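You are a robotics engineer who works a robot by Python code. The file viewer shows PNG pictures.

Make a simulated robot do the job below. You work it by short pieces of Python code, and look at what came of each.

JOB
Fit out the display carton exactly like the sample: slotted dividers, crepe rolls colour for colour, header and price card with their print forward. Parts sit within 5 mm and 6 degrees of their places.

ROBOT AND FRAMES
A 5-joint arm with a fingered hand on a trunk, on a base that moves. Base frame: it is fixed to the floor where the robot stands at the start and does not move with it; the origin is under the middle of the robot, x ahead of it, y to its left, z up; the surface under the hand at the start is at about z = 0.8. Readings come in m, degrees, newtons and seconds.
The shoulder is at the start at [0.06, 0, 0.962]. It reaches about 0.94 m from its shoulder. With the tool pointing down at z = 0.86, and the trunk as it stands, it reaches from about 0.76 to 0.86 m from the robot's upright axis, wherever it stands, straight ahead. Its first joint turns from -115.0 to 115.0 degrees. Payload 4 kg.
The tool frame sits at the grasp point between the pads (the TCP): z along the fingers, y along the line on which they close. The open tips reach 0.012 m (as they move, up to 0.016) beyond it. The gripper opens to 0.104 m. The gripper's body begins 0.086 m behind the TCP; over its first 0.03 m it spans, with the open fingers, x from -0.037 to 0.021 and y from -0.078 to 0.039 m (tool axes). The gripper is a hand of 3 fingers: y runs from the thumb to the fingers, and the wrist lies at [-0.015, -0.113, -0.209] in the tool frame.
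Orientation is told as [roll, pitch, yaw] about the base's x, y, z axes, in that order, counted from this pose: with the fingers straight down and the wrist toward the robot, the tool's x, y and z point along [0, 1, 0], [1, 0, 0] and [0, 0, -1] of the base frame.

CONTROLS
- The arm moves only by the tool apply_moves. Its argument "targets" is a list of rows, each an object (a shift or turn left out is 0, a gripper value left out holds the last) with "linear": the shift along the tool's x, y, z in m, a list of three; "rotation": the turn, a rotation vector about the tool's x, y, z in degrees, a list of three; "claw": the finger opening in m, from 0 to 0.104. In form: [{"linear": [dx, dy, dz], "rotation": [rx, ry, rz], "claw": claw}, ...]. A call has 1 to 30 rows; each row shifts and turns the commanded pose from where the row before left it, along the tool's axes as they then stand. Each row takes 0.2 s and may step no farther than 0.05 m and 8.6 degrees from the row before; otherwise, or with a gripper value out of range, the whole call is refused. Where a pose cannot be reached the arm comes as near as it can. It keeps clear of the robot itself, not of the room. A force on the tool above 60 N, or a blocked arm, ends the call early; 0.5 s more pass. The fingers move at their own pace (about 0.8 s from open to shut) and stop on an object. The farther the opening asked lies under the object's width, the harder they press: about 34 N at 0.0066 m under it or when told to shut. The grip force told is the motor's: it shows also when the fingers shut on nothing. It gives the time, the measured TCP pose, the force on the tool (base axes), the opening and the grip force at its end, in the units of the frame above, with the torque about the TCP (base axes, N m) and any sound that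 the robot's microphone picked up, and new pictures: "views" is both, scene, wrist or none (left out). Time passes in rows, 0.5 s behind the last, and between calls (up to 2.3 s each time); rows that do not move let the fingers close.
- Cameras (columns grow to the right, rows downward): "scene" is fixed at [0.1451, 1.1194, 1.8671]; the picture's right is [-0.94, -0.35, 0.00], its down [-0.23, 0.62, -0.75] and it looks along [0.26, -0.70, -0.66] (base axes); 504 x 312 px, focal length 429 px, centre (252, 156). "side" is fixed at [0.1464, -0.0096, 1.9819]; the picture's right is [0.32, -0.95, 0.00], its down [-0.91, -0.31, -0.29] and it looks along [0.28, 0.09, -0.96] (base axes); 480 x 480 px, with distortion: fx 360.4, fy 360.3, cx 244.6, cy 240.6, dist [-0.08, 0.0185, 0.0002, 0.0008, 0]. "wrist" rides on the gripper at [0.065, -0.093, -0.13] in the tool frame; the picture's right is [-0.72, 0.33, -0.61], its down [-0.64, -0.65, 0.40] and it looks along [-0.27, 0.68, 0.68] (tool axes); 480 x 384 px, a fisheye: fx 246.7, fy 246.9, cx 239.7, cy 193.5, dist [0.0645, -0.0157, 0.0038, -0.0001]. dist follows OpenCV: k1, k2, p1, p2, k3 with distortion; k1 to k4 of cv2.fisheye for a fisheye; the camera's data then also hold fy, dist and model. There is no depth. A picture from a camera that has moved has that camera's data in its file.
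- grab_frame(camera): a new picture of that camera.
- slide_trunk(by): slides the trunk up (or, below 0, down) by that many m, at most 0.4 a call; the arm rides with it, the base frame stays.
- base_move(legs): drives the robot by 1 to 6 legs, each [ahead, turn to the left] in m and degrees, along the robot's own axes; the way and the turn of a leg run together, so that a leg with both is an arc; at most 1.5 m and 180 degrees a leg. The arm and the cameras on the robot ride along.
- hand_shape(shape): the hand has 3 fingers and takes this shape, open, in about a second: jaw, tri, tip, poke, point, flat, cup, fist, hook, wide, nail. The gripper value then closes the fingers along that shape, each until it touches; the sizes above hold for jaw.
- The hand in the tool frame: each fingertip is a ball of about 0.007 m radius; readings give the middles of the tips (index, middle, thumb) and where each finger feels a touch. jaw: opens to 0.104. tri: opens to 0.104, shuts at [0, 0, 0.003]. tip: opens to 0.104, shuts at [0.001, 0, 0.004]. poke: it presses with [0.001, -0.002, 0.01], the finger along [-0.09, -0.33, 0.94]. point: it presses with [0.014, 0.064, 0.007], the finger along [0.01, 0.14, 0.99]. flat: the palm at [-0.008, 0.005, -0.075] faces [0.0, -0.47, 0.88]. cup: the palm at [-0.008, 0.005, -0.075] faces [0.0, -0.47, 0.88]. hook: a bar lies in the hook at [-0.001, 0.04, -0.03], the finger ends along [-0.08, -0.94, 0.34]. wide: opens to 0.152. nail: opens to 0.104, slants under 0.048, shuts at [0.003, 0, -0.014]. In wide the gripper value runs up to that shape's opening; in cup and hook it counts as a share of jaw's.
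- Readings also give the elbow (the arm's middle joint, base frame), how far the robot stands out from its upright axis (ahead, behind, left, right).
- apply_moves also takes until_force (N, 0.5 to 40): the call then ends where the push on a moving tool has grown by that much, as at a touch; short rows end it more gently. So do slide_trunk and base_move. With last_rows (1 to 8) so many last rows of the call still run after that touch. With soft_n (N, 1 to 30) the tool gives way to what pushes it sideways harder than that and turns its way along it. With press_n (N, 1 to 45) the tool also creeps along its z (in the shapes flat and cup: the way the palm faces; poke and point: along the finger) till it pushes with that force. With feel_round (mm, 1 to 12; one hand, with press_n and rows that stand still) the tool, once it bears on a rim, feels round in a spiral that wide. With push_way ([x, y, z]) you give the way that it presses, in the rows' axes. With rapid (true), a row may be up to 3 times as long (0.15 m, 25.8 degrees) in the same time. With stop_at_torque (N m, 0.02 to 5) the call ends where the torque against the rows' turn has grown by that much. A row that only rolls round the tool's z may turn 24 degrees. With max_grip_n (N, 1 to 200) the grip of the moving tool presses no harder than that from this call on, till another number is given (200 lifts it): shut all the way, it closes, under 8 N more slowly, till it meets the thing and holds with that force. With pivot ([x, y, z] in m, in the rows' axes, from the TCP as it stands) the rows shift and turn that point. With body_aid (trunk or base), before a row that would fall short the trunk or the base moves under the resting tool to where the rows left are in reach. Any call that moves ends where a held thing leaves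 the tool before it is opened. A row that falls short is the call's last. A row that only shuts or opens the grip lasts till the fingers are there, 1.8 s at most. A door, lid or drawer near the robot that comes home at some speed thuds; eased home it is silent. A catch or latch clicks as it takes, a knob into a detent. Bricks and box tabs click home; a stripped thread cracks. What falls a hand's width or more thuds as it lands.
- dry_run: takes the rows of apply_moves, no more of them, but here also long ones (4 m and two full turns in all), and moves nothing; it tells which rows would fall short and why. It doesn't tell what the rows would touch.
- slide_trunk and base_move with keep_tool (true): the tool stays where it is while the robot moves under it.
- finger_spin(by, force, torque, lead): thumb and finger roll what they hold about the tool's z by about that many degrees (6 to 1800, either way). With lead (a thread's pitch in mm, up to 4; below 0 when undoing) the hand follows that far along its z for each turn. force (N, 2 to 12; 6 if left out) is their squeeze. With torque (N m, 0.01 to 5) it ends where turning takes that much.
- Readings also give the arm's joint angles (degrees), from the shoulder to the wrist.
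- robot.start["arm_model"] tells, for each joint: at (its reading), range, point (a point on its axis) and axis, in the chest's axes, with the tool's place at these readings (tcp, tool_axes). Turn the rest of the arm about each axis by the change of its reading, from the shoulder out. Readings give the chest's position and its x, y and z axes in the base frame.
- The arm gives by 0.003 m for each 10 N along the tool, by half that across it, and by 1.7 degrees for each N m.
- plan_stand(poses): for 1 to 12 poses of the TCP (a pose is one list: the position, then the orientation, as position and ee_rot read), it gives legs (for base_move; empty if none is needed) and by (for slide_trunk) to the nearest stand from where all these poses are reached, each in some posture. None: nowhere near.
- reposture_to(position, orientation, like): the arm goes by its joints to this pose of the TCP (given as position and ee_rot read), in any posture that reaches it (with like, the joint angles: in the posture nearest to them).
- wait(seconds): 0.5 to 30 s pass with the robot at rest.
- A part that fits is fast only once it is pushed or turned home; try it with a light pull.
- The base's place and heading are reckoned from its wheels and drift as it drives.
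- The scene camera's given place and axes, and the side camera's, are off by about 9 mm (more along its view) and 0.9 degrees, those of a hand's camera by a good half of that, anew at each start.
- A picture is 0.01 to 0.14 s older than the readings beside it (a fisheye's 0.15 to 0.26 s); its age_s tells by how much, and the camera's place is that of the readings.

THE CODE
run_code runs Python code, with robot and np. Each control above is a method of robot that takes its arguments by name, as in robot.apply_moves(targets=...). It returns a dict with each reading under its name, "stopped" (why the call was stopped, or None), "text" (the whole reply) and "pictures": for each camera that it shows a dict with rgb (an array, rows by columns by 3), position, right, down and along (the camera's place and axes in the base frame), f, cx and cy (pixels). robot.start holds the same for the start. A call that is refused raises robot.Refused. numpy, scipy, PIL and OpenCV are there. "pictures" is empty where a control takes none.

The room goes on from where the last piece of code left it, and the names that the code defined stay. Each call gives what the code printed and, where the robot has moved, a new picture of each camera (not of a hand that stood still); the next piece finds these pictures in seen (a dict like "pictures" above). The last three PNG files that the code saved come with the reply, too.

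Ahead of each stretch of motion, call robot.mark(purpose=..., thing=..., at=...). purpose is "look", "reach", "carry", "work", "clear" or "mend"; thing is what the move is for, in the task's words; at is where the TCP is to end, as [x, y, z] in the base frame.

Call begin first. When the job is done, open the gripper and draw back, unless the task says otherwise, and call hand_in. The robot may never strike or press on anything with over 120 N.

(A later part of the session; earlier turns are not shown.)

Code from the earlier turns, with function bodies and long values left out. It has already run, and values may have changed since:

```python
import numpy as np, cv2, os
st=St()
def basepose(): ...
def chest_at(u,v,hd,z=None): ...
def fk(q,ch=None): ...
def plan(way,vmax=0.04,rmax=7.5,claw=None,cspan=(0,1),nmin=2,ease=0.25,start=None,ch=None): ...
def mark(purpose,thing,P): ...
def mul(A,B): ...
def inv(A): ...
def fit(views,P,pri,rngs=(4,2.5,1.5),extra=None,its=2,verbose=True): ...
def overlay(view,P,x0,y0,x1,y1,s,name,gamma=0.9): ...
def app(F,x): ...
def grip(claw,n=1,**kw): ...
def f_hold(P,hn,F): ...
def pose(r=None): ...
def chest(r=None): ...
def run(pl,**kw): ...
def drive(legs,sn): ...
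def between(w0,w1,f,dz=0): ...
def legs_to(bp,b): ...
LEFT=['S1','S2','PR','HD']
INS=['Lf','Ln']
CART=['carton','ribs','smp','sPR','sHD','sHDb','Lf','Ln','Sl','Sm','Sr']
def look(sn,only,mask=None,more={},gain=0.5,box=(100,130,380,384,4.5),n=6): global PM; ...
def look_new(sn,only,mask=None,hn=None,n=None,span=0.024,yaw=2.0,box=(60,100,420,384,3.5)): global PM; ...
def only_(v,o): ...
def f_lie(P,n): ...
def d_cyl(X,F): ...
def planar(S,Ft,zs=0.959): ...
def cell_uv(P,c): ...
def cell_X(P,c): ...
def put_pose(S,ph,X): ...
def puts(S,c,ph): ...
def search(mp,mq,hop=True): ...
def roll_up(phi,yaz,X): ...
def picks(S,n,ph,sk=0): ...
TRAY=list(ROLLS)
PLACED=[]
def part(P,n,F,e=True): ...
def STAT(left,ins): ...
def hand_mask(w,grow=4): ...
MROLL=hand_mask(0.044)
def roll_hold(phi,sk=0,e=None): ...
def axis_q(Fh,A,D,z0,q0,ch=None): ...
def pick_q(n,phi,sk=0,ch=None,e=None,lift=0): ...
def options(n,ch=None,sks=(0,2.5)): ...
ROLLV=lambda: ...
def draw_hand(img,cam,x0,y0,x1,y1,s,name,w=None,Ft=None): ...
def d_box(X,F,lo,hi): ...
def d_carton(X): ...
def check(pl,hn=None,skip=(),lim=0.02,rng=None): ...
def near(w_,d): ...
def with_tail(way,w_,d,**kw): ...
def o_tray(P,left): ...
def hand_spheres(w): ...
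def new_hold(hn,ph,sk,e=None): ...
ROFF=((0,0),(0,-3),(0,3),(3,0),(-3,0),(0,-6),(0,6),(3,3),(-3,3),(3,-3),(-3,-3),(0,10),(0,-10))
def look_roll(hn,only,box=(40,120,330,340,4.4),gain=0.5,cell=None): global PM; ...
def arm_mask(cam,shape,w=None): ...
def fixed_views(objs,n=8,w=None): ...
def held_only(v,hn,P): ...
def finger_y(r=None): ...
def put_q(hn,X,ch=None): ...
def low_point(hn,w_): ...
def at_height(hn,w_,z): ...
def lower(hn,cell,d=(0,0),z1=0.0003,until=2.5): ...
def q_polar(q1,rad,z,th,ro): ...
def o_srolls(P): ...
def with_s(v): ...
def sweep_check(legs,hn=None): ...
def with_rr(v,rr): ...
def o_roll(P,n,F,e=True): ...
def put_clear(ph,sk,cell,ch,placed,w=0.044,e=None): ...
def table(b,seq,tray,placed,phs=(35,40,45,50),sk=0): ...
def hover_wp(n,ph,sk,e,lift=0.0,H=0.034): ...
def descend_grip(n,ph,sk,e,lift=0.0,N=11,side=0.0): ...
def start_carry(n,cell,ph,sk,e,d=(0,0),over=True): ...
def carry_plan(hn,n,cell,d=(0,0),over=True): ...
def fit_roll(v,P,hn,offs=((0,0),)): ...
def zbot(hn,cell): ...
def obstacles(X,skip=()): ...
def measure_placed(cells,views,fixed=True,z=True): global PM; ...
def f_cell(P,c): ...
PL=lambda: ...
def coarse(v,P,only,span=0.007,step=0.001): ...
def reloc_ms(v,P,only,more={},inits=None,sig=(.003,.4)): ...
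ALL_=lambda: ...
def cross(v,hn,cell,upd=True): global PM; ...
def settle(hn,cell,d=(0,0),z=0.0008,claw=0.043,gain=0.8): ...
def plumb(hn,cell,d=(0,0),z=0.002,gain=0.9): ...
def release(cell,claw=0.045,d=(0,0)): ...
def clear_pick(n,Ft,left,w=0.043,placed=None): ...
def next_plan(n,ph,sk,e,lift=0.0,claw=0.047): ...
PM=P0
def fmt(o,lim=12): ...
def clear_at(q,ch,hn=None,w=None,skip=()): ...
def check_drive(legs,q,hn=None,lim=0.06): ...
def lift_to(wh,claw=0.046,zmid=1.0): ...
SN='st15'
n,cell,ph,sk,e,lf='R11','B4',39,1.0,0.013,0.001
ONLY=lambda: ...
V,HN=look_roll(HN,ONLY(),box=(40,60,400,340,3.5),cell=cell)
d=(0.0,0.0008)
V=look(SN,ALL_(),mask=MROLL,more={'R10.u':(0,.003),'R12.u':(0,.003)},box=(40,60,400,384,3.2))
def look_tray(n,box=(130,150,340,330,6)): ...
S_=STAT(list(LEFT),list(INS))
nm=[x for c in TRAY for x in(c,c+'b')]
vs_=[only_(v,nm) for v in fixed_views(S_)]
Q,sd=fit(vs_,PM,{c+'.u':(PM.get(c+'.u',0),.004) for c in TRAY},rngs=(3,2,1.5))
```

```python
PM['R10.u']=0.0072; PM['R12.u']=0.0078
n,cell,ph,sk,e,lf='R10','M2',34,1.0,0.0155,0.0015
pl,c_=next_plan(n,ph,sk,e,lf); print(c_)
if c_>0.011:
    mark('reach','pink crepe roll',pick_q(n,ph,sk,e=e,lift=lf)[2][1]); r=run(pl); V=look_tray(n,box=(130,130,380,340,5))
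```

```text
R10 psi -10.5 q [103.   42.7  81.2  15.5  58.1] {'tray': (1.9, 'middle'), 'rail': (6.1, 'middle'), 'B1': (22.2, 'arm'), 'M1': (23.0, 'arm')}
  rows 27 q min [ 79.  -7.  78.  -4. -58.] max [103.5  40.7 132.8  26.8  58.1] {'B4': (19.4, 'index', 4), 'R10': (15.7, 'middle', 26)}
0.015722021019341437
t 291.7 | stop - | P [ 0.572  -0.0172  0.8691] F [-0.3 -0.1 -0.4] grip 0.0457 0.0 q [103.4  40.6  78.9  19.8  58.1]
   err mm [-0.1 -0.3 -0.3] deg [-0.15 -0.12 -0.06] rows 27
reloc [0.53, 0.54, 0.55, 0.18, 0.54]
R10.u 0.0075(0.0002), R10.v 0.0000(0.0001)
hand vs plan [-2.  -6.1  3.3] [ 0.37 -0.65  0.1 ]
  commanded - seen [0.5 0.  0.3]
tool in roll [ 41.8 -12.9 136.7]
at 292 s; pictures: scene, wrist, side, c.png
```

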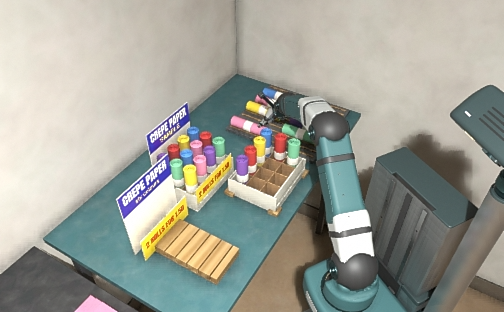

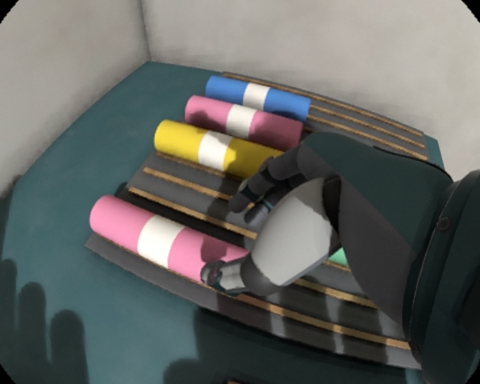

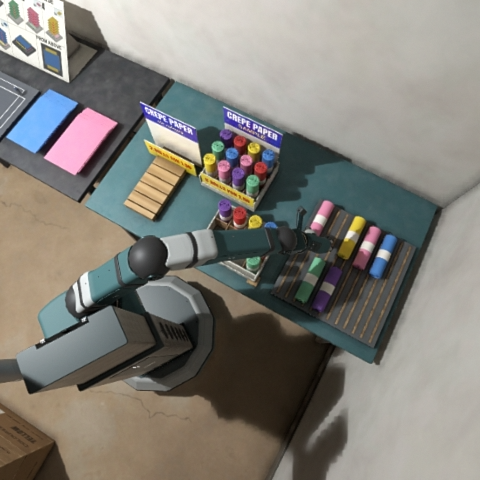

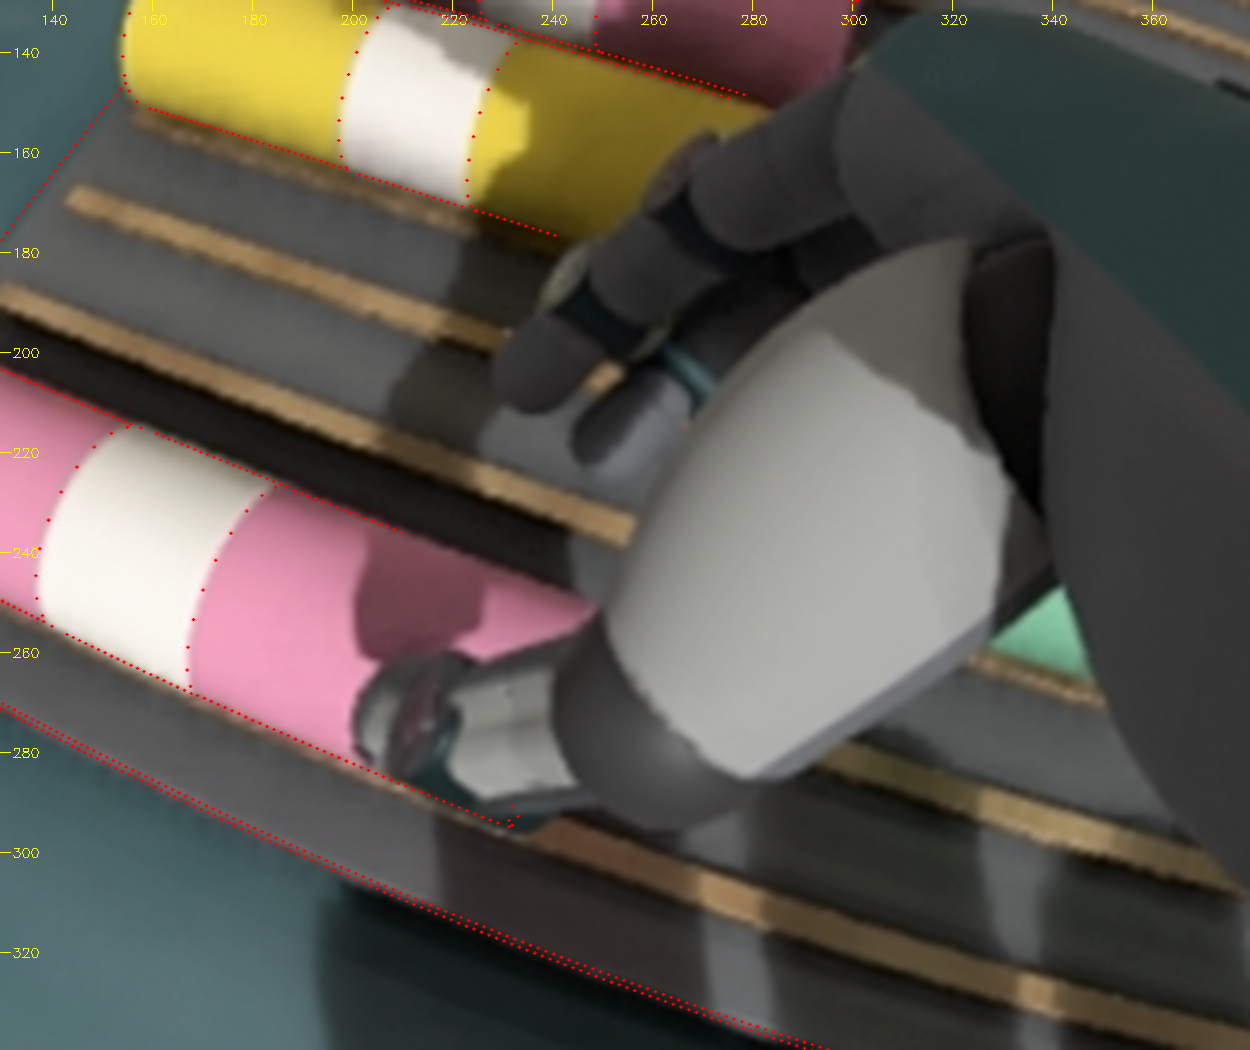

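```python
ok=descend_grip(n,ph,sk,e,lf,side=0.0); print(ok)
if ok:
    HN='h'+n; new_hold(HN,ph,sk,e); PM[HN+'.b']=4.5; PM[HN+'.x']=-0.0015; TRAY.remove(n)
    bB=np.array([-0.128,0.208,58.0]); chB=chest_at(*bB); legs=legs_to(basepose(),bB); print(legs)
    X=cell_X(PM,cell)
    for z in(0.19,0.21):
        p,q=put_q(HN,X+[0,0,z],chB); print(z,np.round(q,1),np.round(p,3),'now',np.round(fk(q)[0],3)); check_drive(legs,q,HN,lim=0.09)
```

```text
psi -12.1 dist 38.8 side [-1.7 -4.  -0.9]
t 294.1 | stop stopped in row 8: the force on the tool changed by as much a | P [ 0.5728 -0.0111  0.8401] F [1.  0.4 0.8] grip 0.046 0.2 q [102.7  42.7  80.4  17.6  58.9]
   touch [None, [-0.0144, 0.029, 0.0114], None]
   err mm [ 0.4 -0.3  4.2] deg [-0.32  0.6  -0.16] rows 8
CONTACT
False
at 294 s; pictures: scene, wrist, side
```

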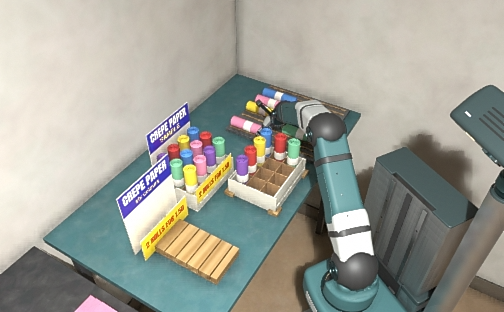

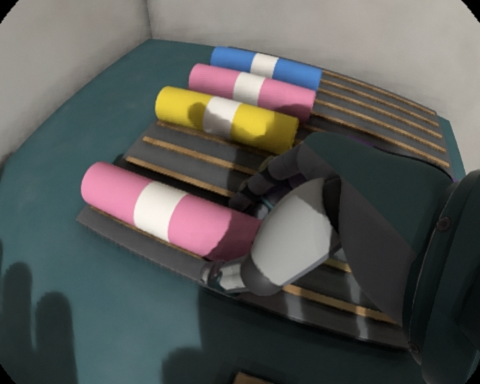

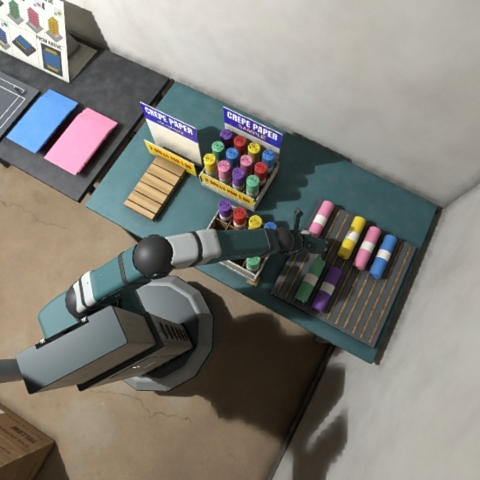

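```python
V=look_tray(n,box=(130,130,380,340,5)); Ft=V['tool'](PM)
q,ps,Fg=pick_q(n,ph,sk,e=e,lift=lf); print('target',np.round(mul(inv(f_lie(PM,n)),Fg)[1]*1e3,1),ps, 'psi now',np.degrees(np.arcsin(Ft[0][2,1])))
print(clear_pick(n,Ft,TRAY,0.046))
for t in st.r['tips']: print(np.round(app(mul(inv(f_lie(PM,n)),Ft),t)*1e3,1))
```

```text
reloc [0.59, 0.58, 0.58, 0.58, 0.58]
R10.u 0.0088(0.0001), R10.v -0.0010(0.0001)
hand vs plan [ 1.4 -0.5 -4.1] [-0.04  0.24 -0.32]
  commanded - seen [0.2 0.  0.3]
tool in roll [  5.3  -0.7 133.2]
target [  5.   -0.7 134.5] -11.420616883821381 psi now -12.137586384148841
{'tray': (np.float64(1.4), 'middle'), 'rail': (np.float64(5.5), 'middle'), 'B1': (np.float64(26.4), 'arm'), 'M1': (np.float64(29.3), 'arm')}
Traceback (most recent call last):
  File "code170", line 4, in <module>
    for t in st.r['tips']: print(np.round(app(mul(inv(f_lie(PM,n)),Ft),t)*1e3,1))
             ~~~~^^^^^^^^
KeyError: 'tips'
at 294 s; pictures: c.png
```

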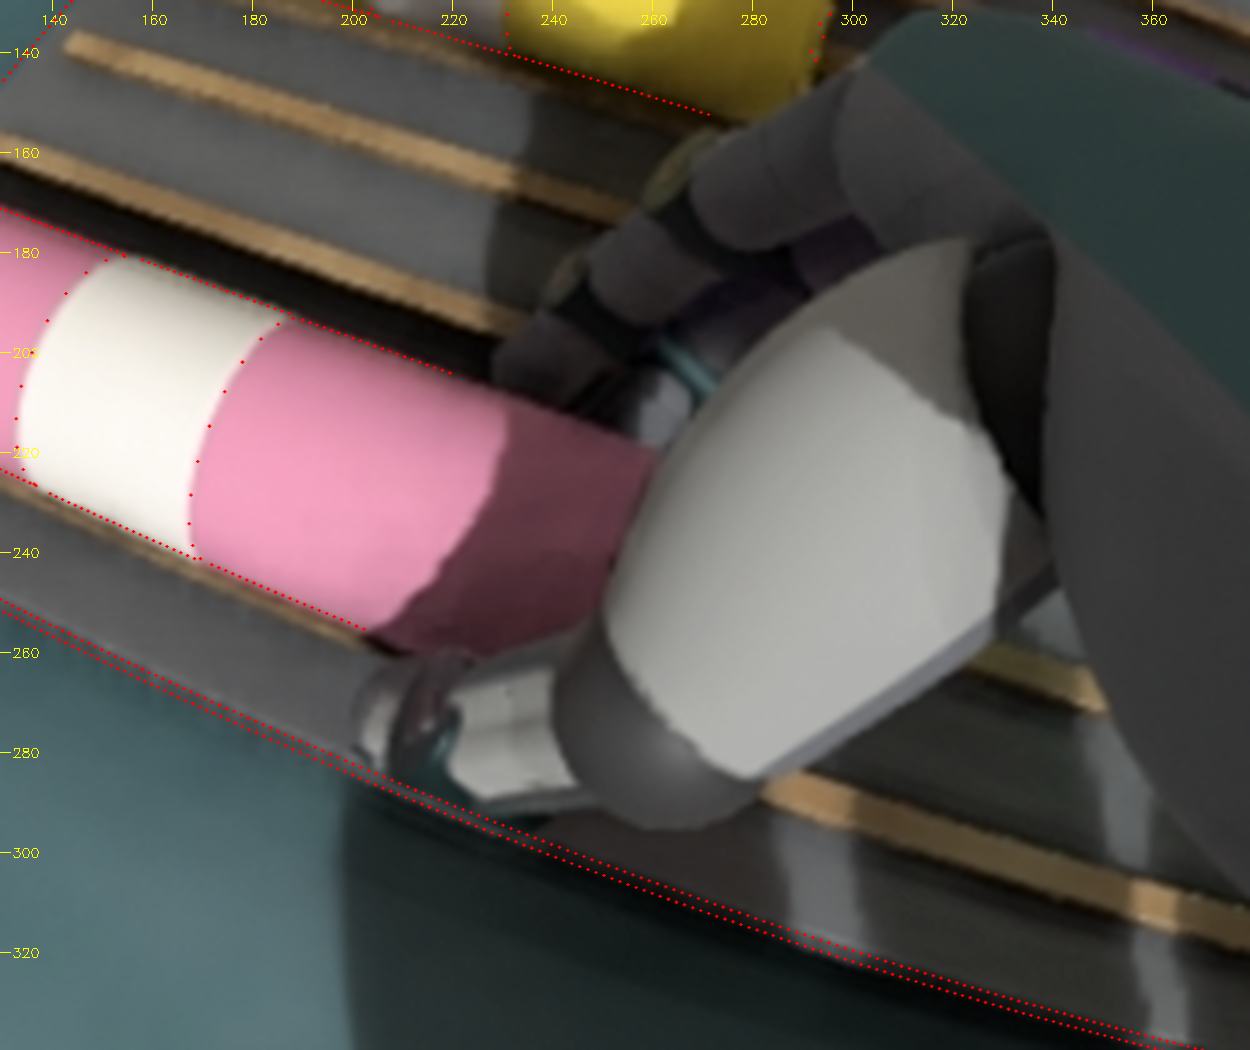

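```python
r=grip(0.0,max_grip_n=11)
HN='h'+n; new_hold(HN,ph,sk,0.0165); PM[HN+'.b']=4.0; PM[HN+'.x']=-0.0015; TRAY.remove(n)
bB=np.array([-0.128,0.208,58.0]); chB=chest_at(*bB); legs=legs_to(basepose(),bB); print(legs)
X=cell_X(PM,cell)
for z in(0.19,0.21):
    p,q=put_q(HN,X+[0,0,z],chB); print(z,np.round(q,1),np.round(p,3),'now',np.round(fk(q)[0],3)); check_drive(legs,q,HN,lim=0.09)
```

```text
t 295.4 | stop - | P [ 0.5747 -0.0138  0.836 ] F [ 0.9 -1.3  0.3] grip 0.0354 11.0 q [102.7  42.8  80.4  17.6  58.9]
   mean force [0.09, -0.79, 0.56]
   touch [[0.0061, 0.0191, 0.0047], [-0.0122, 0.0194, 0.0055], [0.0002, -0.0205, 0.0009]]
   tips [[0.0062, 0.0238, 0.0039], [-0.0114, 0.0237, 0.0047], [0.0, -0.0245, 0.0024]]
[[np.float64(-0.12505509915121166), np.float64(-0.5690163200668653)], [np.float64(-0.12505509915121166), np.float64(0.9077025300987461)]]
0.19 [ 64.6  -8.2 109.5  18.8 -65.7] [0.43  0.172 1.125] now [0.564 0.379 1.128]
drive ends [-0.128  0.208 58.   ] {'sample': (37, 'roll'), 'HD': (79, 'roll'), 'B4': (39, 'roll'), 'B3': (39, 'roll'), 'B2': (39, 'roll'), 'B1': (53, 'roll'), 'M1': (42, 'roll'), 'F1': (54, 'roll')}
0.21 [ 64.6  -8.4 106.5  22.  -65.7] [0.43  0.172 1.145] now [0.563 0.379 1.148]
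drive ends [-0.128  0.208 58.   ] {'sample': (57, 'roll'), 'HD': (79, 'roll'), 'B4': (59, 'roll'), 'B3': (59, 'roll'), 'B2': (59, 'roll'), 'B1': (69, 'roll'), 'M1': (61, 'roll'), 'F1': (70, 'roll')}
at 295 s; pictures: scene, wrist, side
```

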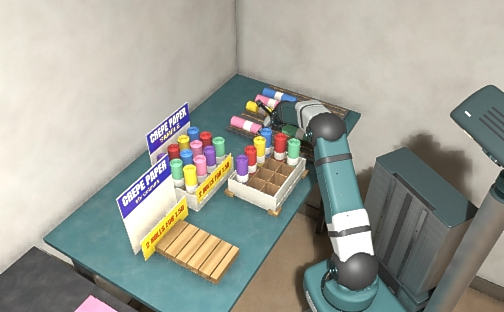

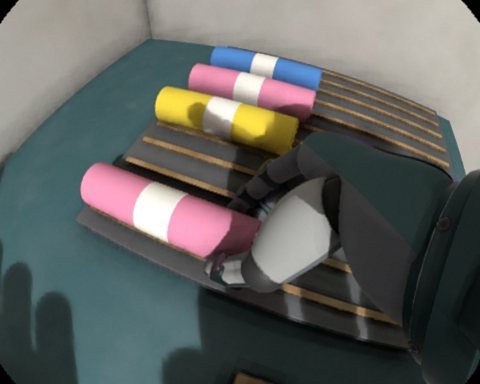

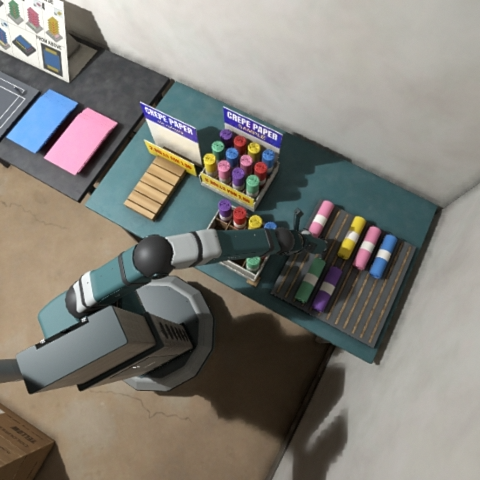

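```python
p,qP=put_q(HN,X+[0,0,0.20],chB); wP=(fk(qP)[0],qP); w_=(pose()[0],st.q)
l1=near(w_,[0,0,0.02]); l2=near(w_,[0,0.002,0.06])
m1=at_height(HN,between(l2,wP,0.2),0.965); m2=at_height(HN,between(l2,wP,0.55),1.0)
pl=plan([l1,l2,m1,m2,wP],vmax=0.04,rmax=7.5); c_=check(pl,HN,rng=(4,0),lim=0.08)
for (p,R),q in list(zip(pl[0],pl[2]))[::3]: F=f_hold(PM,HN,(R,p)); print(np.round(p,3),np.round(F[1],3),np.round(q))
```

```text
  rows 26 q min [ 65.  -8.  77.  18. -66.] max [102.6  42.2 108.   33.9  58.9] {'B1': (76.0, 'thumb', 4), 'sample': (40.6, 'roll', 10), 'sHD': (62.3, 'roll', 10), 'HD': (79.5, 'roll', 25)}
[ 0.575 -0.012  0.843] [ 0.708 -0.009  0.829] [103.  42.  80.  18.  59.]
[0.575 0.001 0.934] [0.707 0.01  0.917] [102.  35.  77.  28.  56.]
[0.573 0.057 1.013] [0.695 0.1   0.977] [98. 25. 80. 32. 38.]
[0.572 0.114 1.062] [0.672 0.181 1.005] [94. 17. 83. 34. 19.]
[0.57  0.169 1.096] [0.642 0.247 1.015] [89. 11. 87. 34.  2.]
[0.568 0.224 1.114] [0.612 0.298 1.011] [ 83.   5.  92.  31. -16.]
[0.567 0.279 1.127] [0.587 0.333 1.007] [ 77.  -0.  97.  28. -33.]
[0.565 0.333 1.136] [0.571 0.359 1.005] [ 70.  -5. 103.  25. -51.]
[0.564 0.376 1.138] [0.568 0.375 1.005] [ 65.  -8. 108.  21. -65.]
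at 295 s; pictures: none, as the robot has not moved
```

```python
mark('carry','pink crepe roll',put_q(HN,X,chB)[0]); r=run(pl)
legs=[[legs[0][0]+legs[1][0],0.3]]; SN='st16'; r=drive(legs,SN)
V,HN=look_new(SN,CART+ROLLV(),mask=MROLL,hn=HN,n='RH',box=(0,40,400,384,3))
```

```text
t 300.9 | stop - | P [0.5641 0.3777 1.1364] F [ 0.  -0.2 -0.6] grip 0.0348 11.3 q [ 64.7  -8.5 108.1  20.6 -65.6]
   touch [[0.0059, 0.0181, 0.0042], [-0.0098, 0.0189, 0.002], [0.0, -0.02, 0.002]]
   err mm [ 0.6 -1.3 -1.9] deg [-0.17  0.46 -0.07] rows 26
t 303.1 | stop - | P [0.4275 0.1663 1.1364] F [-1.1 -0.4 -0.3] grip 0.0348 10.9 q [ 64.7  -8.5 108.1  20.6 -65.5]
   touch [[0.0056, 0.0195, 0.0039], [-0.0097, 0.0185, 0.0012], [0.0, -0.0207, 0.0018]]
planned [-0.1267  0.2072 57.9613] by wheels [-0.1285  0.2014 57.9911]
search [[4.3593, -0.0015, 0.0045, 0.0], [4.3058, -0.003, 0.0045, 0.0], [4.3051, -0.0045, 0.0045, 0.0]] median 2.79
v90 n 830 / 942 med|r| 0.15
st16.x 0.0317(0.0002), st16.y 0.0134(0.0004), st16.c -3.5273(0.0296), v90.z -0.0018(0.0002), v90.a 0.0076(0.0324), v90.b -0.0221(0.0263)
score 0.64
  commanded - seen [0. 0. 0.]
base [-0.1317  0.2083 57.9448]
at 303 s; pictures: scene, wrist, side, c.png
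```

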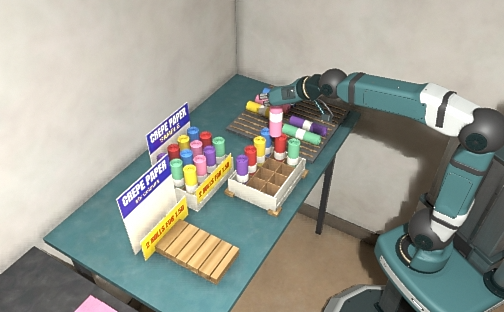

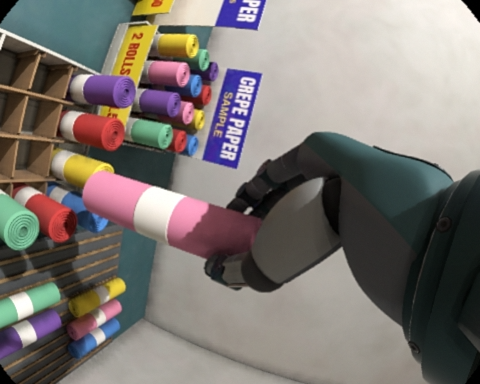

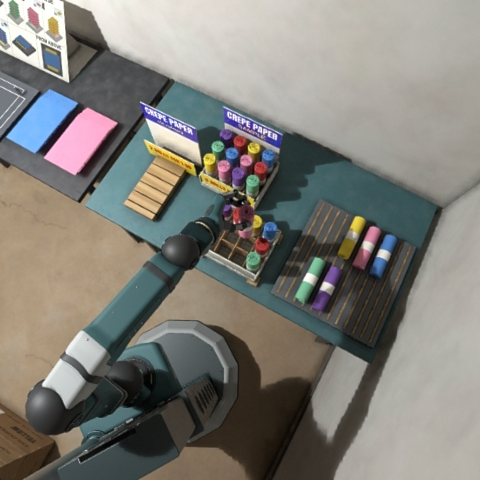

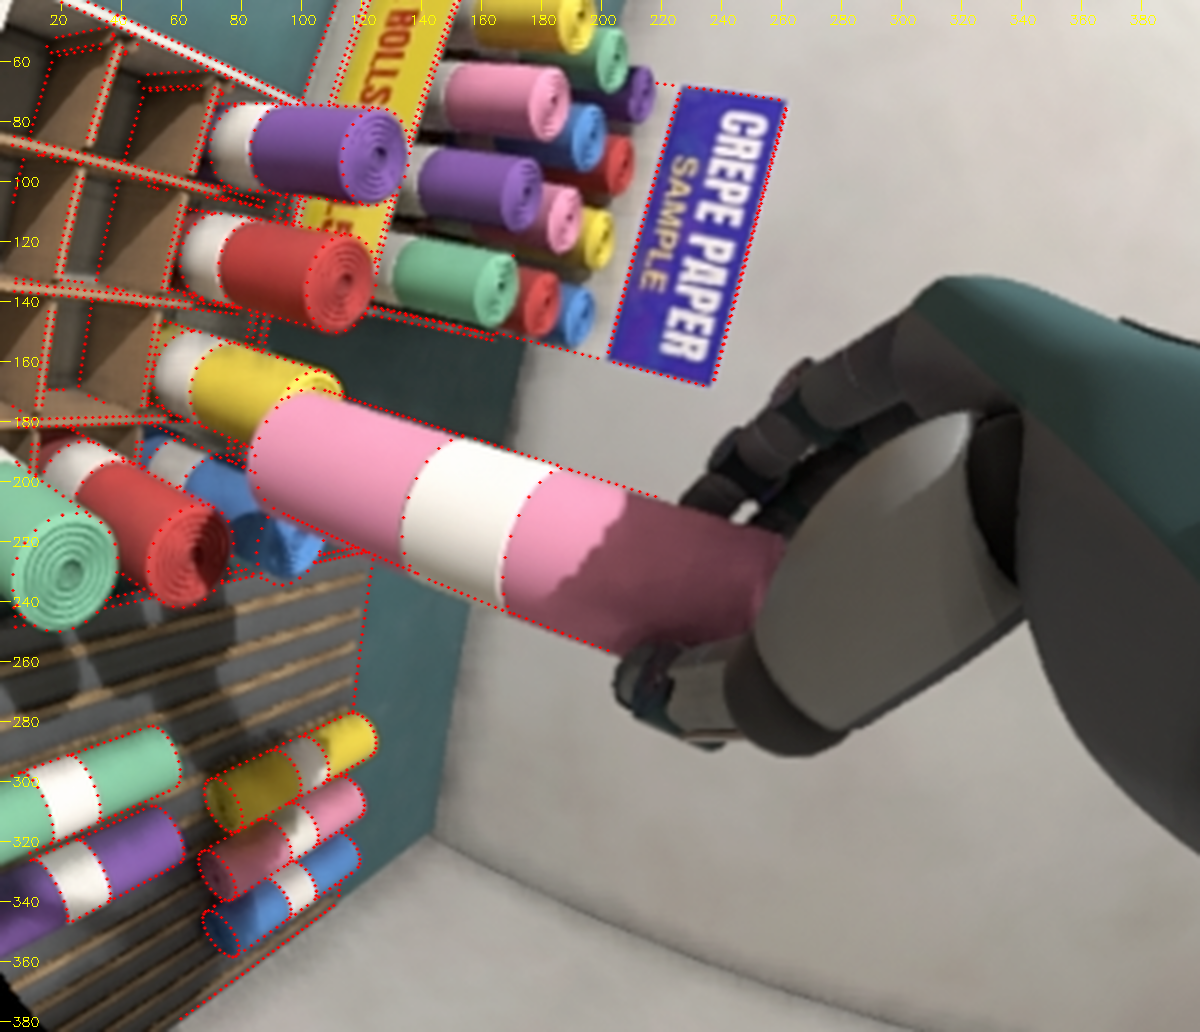

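```python
PM=fit_roll(V,PM,HN,ROFF)
d=(-0.0005,0.002); X=cell_X(PM,cell)+[d[0],d[1],0]; wh=put_q(HN,X+[0,0,0.079])
pl=with_tail([near(wh,[-0.004,0.003,0.08]),near(wh,[-0.003,0.002,0.04])],wh,[0,0,0.008],vmax=0.03,rmax=7.5); c_=check(pl,HN,lim=0.03)
if c_>0.009:
    r=run(pl); V,HN=look_roll(HN,CART+ROLLV(),box=(40,60,400,340,3.5),cell=cell); cross(V,HN,cell)
```

```text
hold [(0.76, (0, 0))]
hR10_v90.x -0.0013(0.0006), hR10_v90.y 0.0005(0.0004), hR10_v90.z 0.0005(0.0003), hR10_v90.a 1.2085(0.1210), hR10_v90.b 3.4754(0.1733), hr 0.0201(0.0001)
  rows 8 q min [ 64.  -9. 110.  -2. -65.] max [ 64.5  -2.8 123.7  18.7 -65. ] {'M1': (17.6, 'roll', 5), 'B2': (11.7, 'roll', 7), 'carton': (12.9, 'roll', 7)}
t 304.9 | stop - | P [0.4301 0.1716 1.0129] F [-1.  -0.8 -0.4] grip 0.0348 11.2 q [ 64.4  -2.8 123.7  -2.  -65.1]
   touch [[0.0065, 0.0195, 0.0041], [-0.0099, 0.0183, 0.0024], [0.0005, -0.0194, 0.002]]
   err mm [-0.4 -2.9 -0.1] deg [ 0.01  0.02 -0.13] rows 8
hold [(0.68, (0, 0))]
hR10_v91.x -0.0014(0.0006), hR10_v91.y 0.0006(0.0004), hR10_v91.z 0.0005(0.0003), hR10_v91.a 1.2369(0.1197), hR10_v91.b 3.7539(0.1830), hr 0.0200(0.0001)
reloc [0.7]
hand vs plan [-0.1 -0.6  0.7] [-0.11  0.01 -0.13]
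  commanded - seen [ 0.2  0.5 -0. ]
bottom vs cell [-0.3  0.4 78.9] top [ -0.7   1.3 228.9]
hR10_v91.x -0.0014(0.0003), hR10_v91.z 0.0002(0.0002), hR10_v91.a 1.1680(0.1233), hR10_v91.b 3.8257(0.1552)
joint: bottom vs cell [-0.   0.4 79.5] top [ -0.7   1.3 229.5]
at 305 s; pictures: scene, wrist, side, c.png
```

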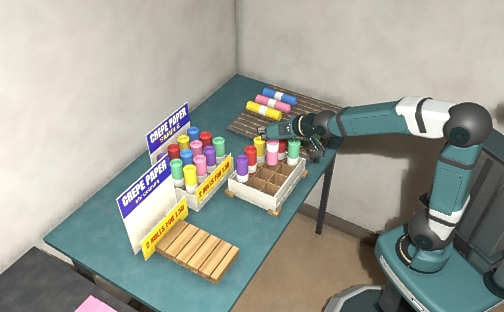

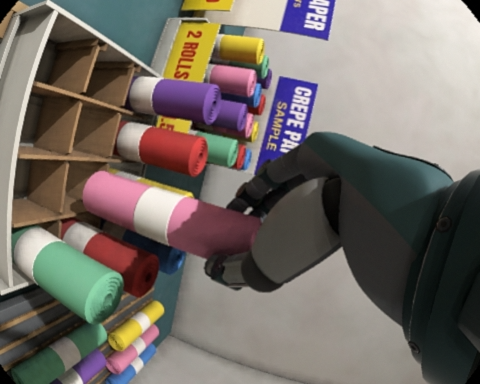

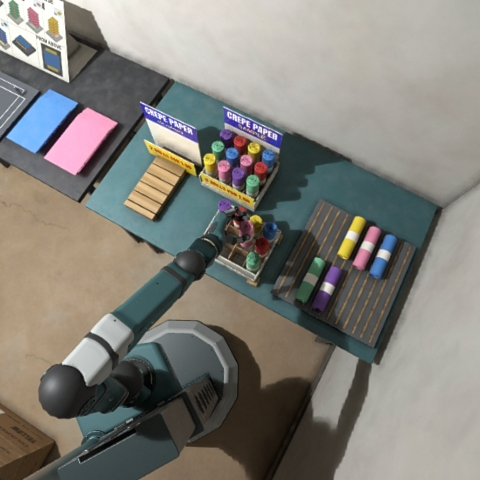

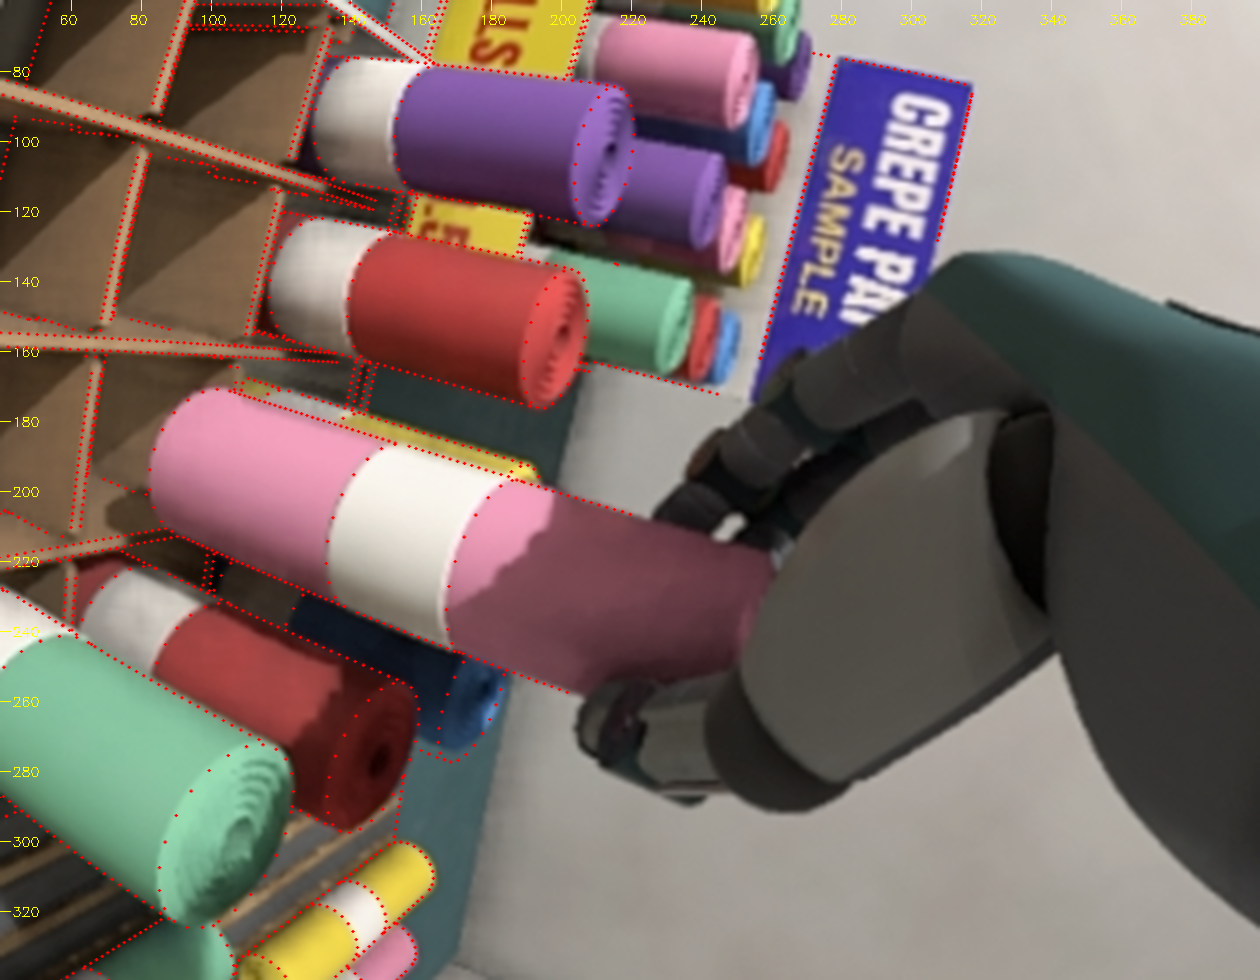

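```python
def put_room(hn,cell,d,z=0.002):
    p,q=put_q(hn,cell_X(PM,cell)+[d[0],d[1],z]); R=fk(q)[1]; print('az',round(np.degrees(np.arctan2(R[1,1],R[0,1]))))
    for w in(0.037,0.043,0.046): print(w,{k:(round(v[0]*1e3,1),v[1]) for k,v in clear_at(q,chest(),None,w).items() if v[0]<0.008 and k!=cell})
d=(-0.0008,0.0005); put_room(HN,cell,d)
r=lower(HN,cell,d,z1=0.0035)
V,HN=look_roll(HN,CART+ROLLV(),box=(40,60,400,340,3.5),cell=cell)
cross(V,HN,cell)
```

```text
az 40
0.037 {'B2': (5.9, 'middle'), 'B3': (3.5, 'middle')}
0.043 {'B2': (5.0, 'middle'), 'B3': (1.2, 'middle')}
0.046 {'B2': (4.7, 'middle'), 'B3': (0.2, 'middle')}
  correction mm [-0.4 -1.2  0. ] q [ 0.1  0.  -0.2  0.4  0.3]
  rows 17 q min [ 64.  -3. 124. -15. -65.] max [ 64.5   4.5 129.5  -2.1 -64.7] {}
t 308.6 | stop - | P [0.4322 0.1735 0.9385] F [-0.5 -0.2 -0.9] grip 0.0331 10.6 q [ 64.5   4.6 129.2 -14.6 -64.8]
   touch [[0.0059, 0.0191, 0.0044], [-0.01, 0.0171, 0.0015], [0.0013, -0.0206, 0.003]]
   err mm [2.  0.4 0.6] deg [-0.05  0.18 -0.03] rows 17
hold [(0.6, (-3, 3)), (0.6, (-3, 0)), (0.59, (0, 3)), (0.59, (3, -3)), (0.59, (0, -3)), (0.58, (0, 0)), (0.54, (3, 0)), (0.43, (0, 6)), (0.41, (0, -6)), (0.29, (3, 3)), (0.25, (0, -10)), (0.21, (-3, -3)), (0.13, (0, 10))]
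hR10_v92.x -0.0015(0.0006), hR10_v92.y 0.0006(0.0004), hR10_v92.z -0.0005(0.0003), hR10_v92.a -0.8622(0.2508), hR10_v92.b 5.2947(0.3498), hr 0.0200(0.0001)
reloc [0.71]
hand vs plan [1.3 0.3 0.9] [-0.04  0.13  0.06]
  commanded - seen [-0.6  0.2 -0.6]
bottom vs cell [6.  1.  3.1] top [ -0.2   0.7 152.9]
hR10_v92.x -0.0026(0.0003), hR10_v92.z -0.0007(0.0003), hR10_v92.a -0.7953(0.2706), hR10_v92.b 4.6820(0.3467)
joint: bottom vs cell [6.  1.5 3.5] top [  0.9   0.  153.4]
at 309 s; pictures: scene, wrist, side, c.png
```

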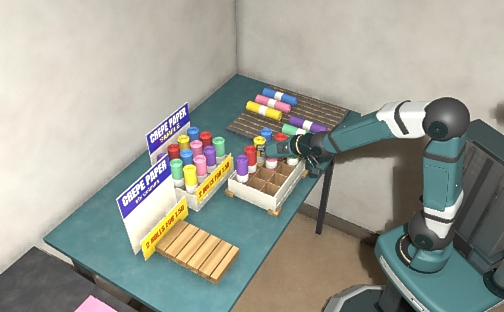

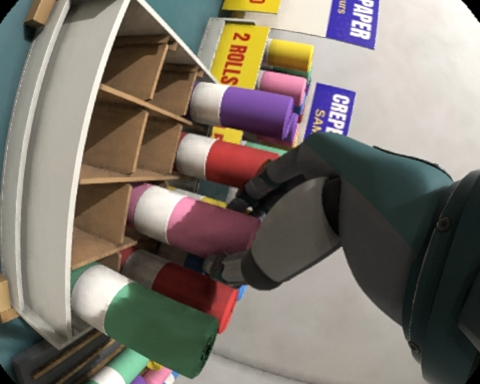

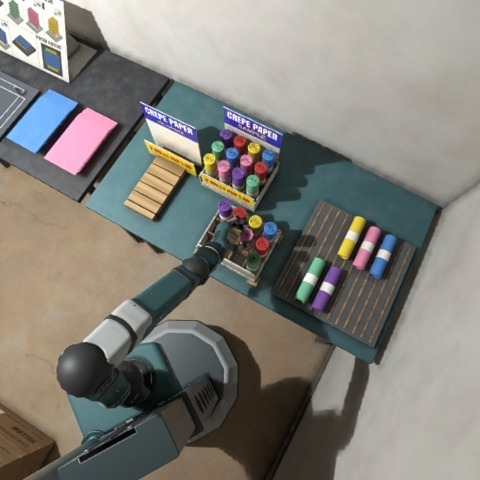

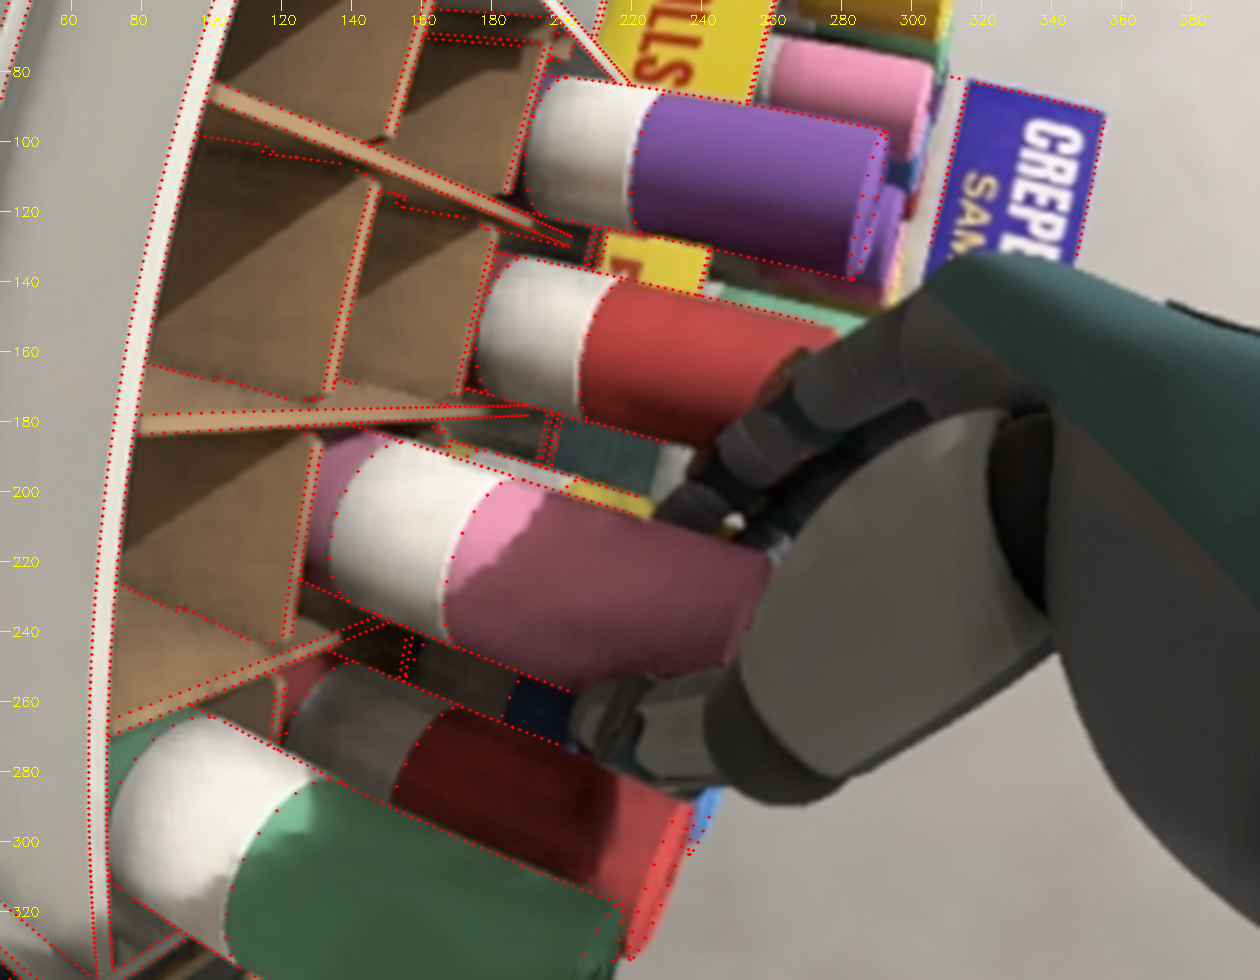

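```python
d=(-0.0008,0.0); r=plumb(HN,cell,d,0.0028,gain=1.0)
V,HN=look_roll(HN,CART+ROLLV(),box=(40,60,400,340,3.5),cell=cell)
cross(V,HN,cell)
```

```text
plumb mm [-1.7 -0.4 -0. ] [ 0.  -0.2 -0.9  2.9 -0.9]
t 309.7 | stop - | P [0.428  0.1737 0.94  ] F [ 0.5  0.4 -1.1] grip 0.0331 10.5 q [ 64.6   4.3 128.5 -12.  -65.6]
   touch [[0.0062, 0.0197, 0.0043], [-0.0103, 0.0178, 0.0014], [0.001, -0.0204, 0.0029]]
   err mm [-1.2  0.5  1.9] deg [ 0.2  -0.21 -0.05] rows 3
hold [(0.61, (-3, 3)), (0.61, (0, 0)), (0.61, (0, -3)), (0.6, (3, -3)), (0.6, (0, 3)), (0.59, (3, 0)), (0.59, (-3, 0)), (0.53, (0, 6)), (0.4, (3, 3)), (0.27, (0, 10)), (0.25, (-3, -3)), (0.25, (0, -6)), (0.24, (0, -10))]
hR10_v93.x -0.0011(0.0006), hR10_v93.y 0.0007(0.0004), hR10_v93.z 0.0000(0.0003), hR10_v93.a -0.6094(0.2710), hR10_v93.b 5.1318(0.3794), hr 0.0201(0.0001)
reloc [0.69]
hand vs plan [ 0.8 -1.3 -1.1] [ 0.07 -0.21 -0.17]
  commanded - seen [-0.1  0.1 -0.3]
bottom vs cell [-0.5 -1.4  1.8] top [ -1.4  -0.4 151.8]
hR10_v93.x -0.0016(0.0004), hR10_v93.z 0.0001(0.0003), hR10_v93.a -0.4889(0.2860), hR10_v93.b 4.5954(0.3595)
joint: bottom vs cell [-1.1 -1.   2.5] top [ -0.9  -0.8 152.5]
at 310 s; pictures: scene, wrist, side, c.png
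```

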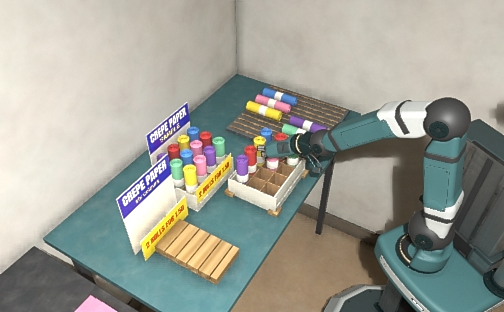

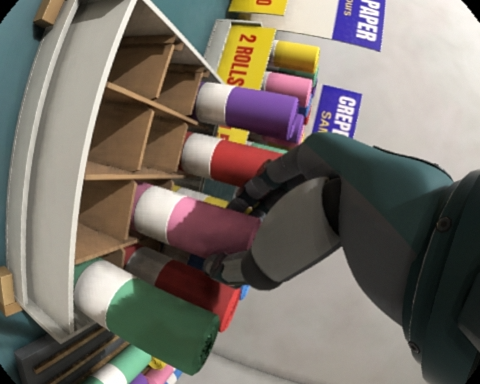

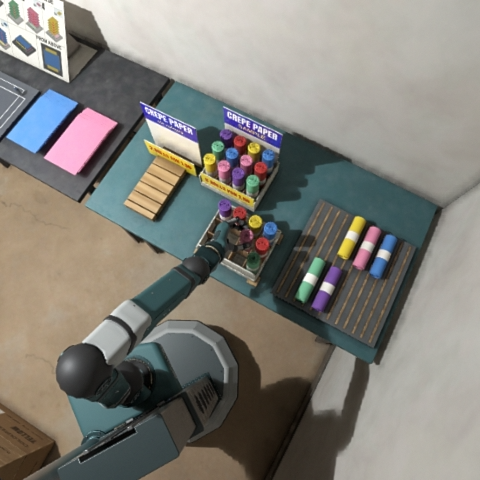

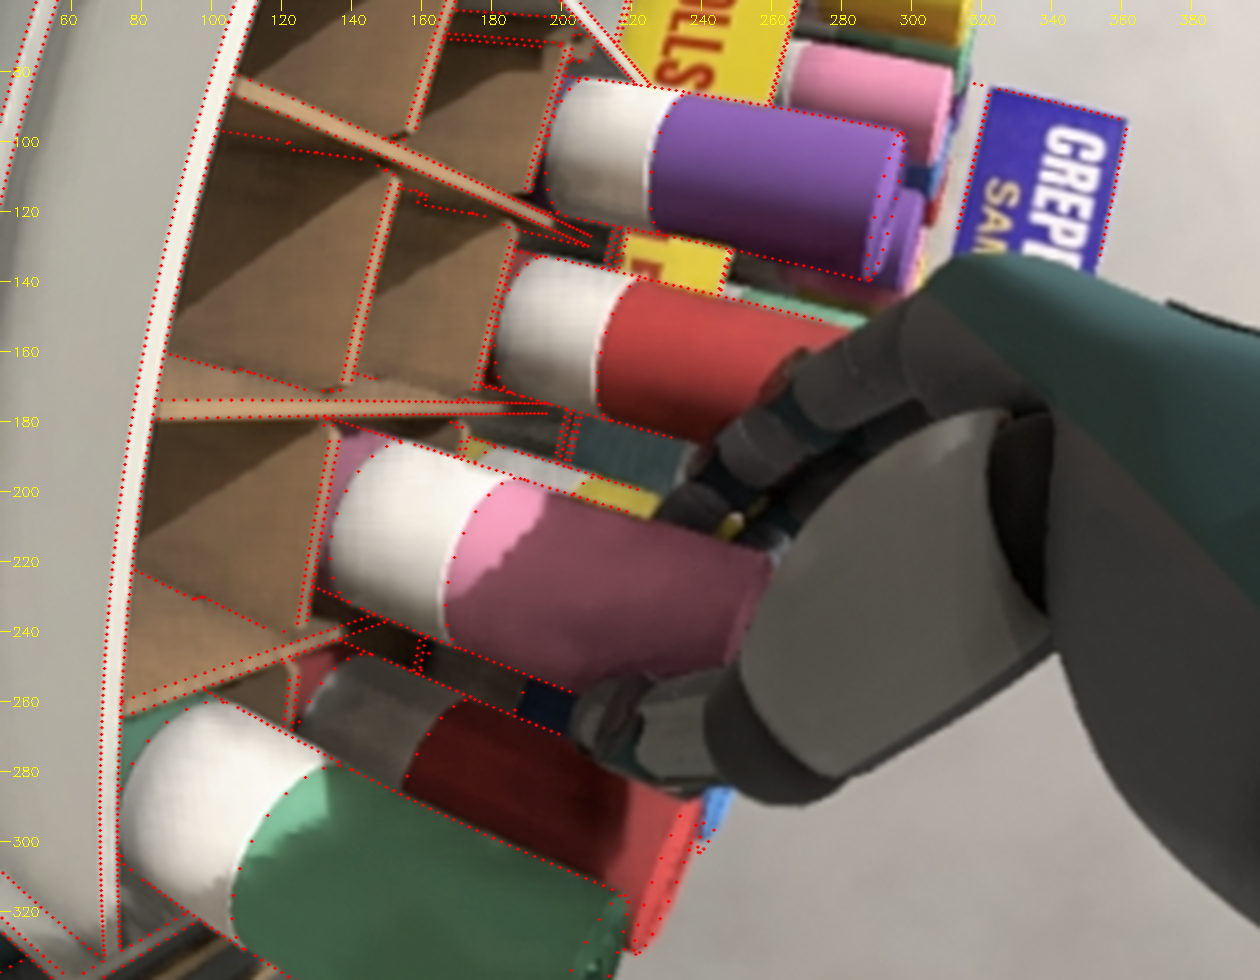

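```python
V=release(cell,0.045,(-0.001,-0.001)); measure_placed([cell,'B3','B4'],[V],z=False,fixed=True)
for ph_ in(40,43,46):
    q_,ps,F_=pick_q('R14',ph_,1.0,e=0.013,lift=0.003); print(ph_,round(ps,1),np.round(q_),fmt(clear_pick('R14',F_,TRAY,0.046)),put_clear(ph_,1,'M3',chest(),PLACED,e=0.013))
```

```text
t 310.6 | stop - | P [0.43   0.1719 0.9373] F [ 0.2 -1.   0. ] grip 0.0431 0.0 q [ 64.6   4.3 128.5 -12.  -65.6]
   mean force [0.22, -0.09, -0.42]
   tips [[0.0066, 0.0296, 0.0042], [-0.011, 0.03, 0.0038], [-0.0003, -0.0311, 0.0034]]
reloc [0.66]
hand vs plan [-0.4 -0.1  0.1] [ 0.05 -0.1  -0.05]
  commanded - seen [-0.1  0.  -0.2]
v94 n 168 / 207 med|r| 0.25
scene_now n 120 / 129 med|r| 0.33
side_now n 74 / 90 med|r| 0.27
{'M2': [0.7, -3.3], 'B3': [-0.0, -0.5], 'B4': [-0.5, -0.9]} rfz 0.81
40 -12.4 [98. 65. 42. 30. 67.] {'R13': (4.8, 't'), 'tray': (1.7, 'm'), 'rail': (5.5, 'm')} (43, {'B3': (6.9, 'm'), 'B4': (3.2, 'm')}, (-7, 127))
43 -10.7 [98. 62. 48. 23. 67.] {'R13': (4.3, 't'), 'tray': (2.2, 'm'), 'rail': (6.0, 'm')} (42, {'B3': (5.8, 'm'), 'B4': (2.6, 'm')}, (-6, 126))
46 -8.9 [98. 60. 53. 16. 68.] {'R13': (3.8, 't'), 'tray': (2.7, 'm'), 'rail': (6.6, 'm')} (40, {'B3': (4.7, 'm'), 'B4': (2.2, 'm')}, (-5, 124))
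at 311 s; pictures: scene, wrist, side
```

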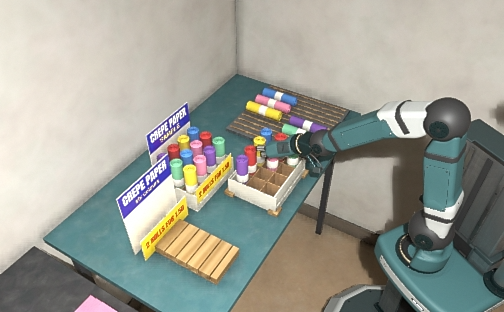

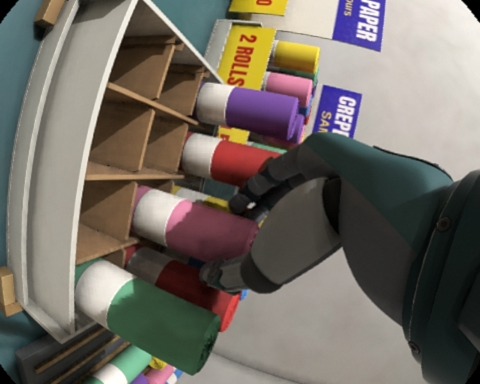

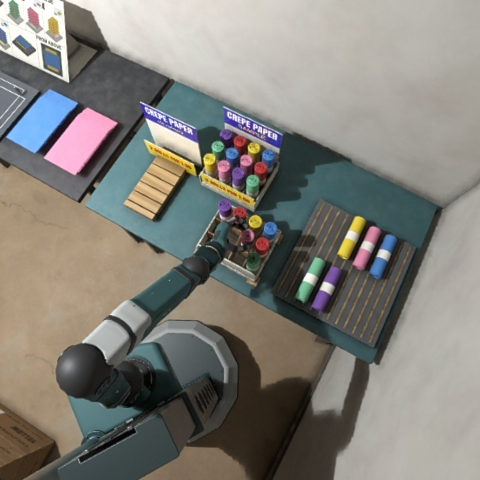

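```python
S_=STAT(list(LEFT),list(INS)); fv=fixed_views(S_)
overlay(V,PM,100,150,280,290,7,'a.png'); overlay(fv[1],PM,195,190,290,285,11,'b.png'); overlay(fv[0],PM,222,120,315,220,10,'c.png')
```

```text
at 311 s; pictures: a.png, b.png, c.png
```

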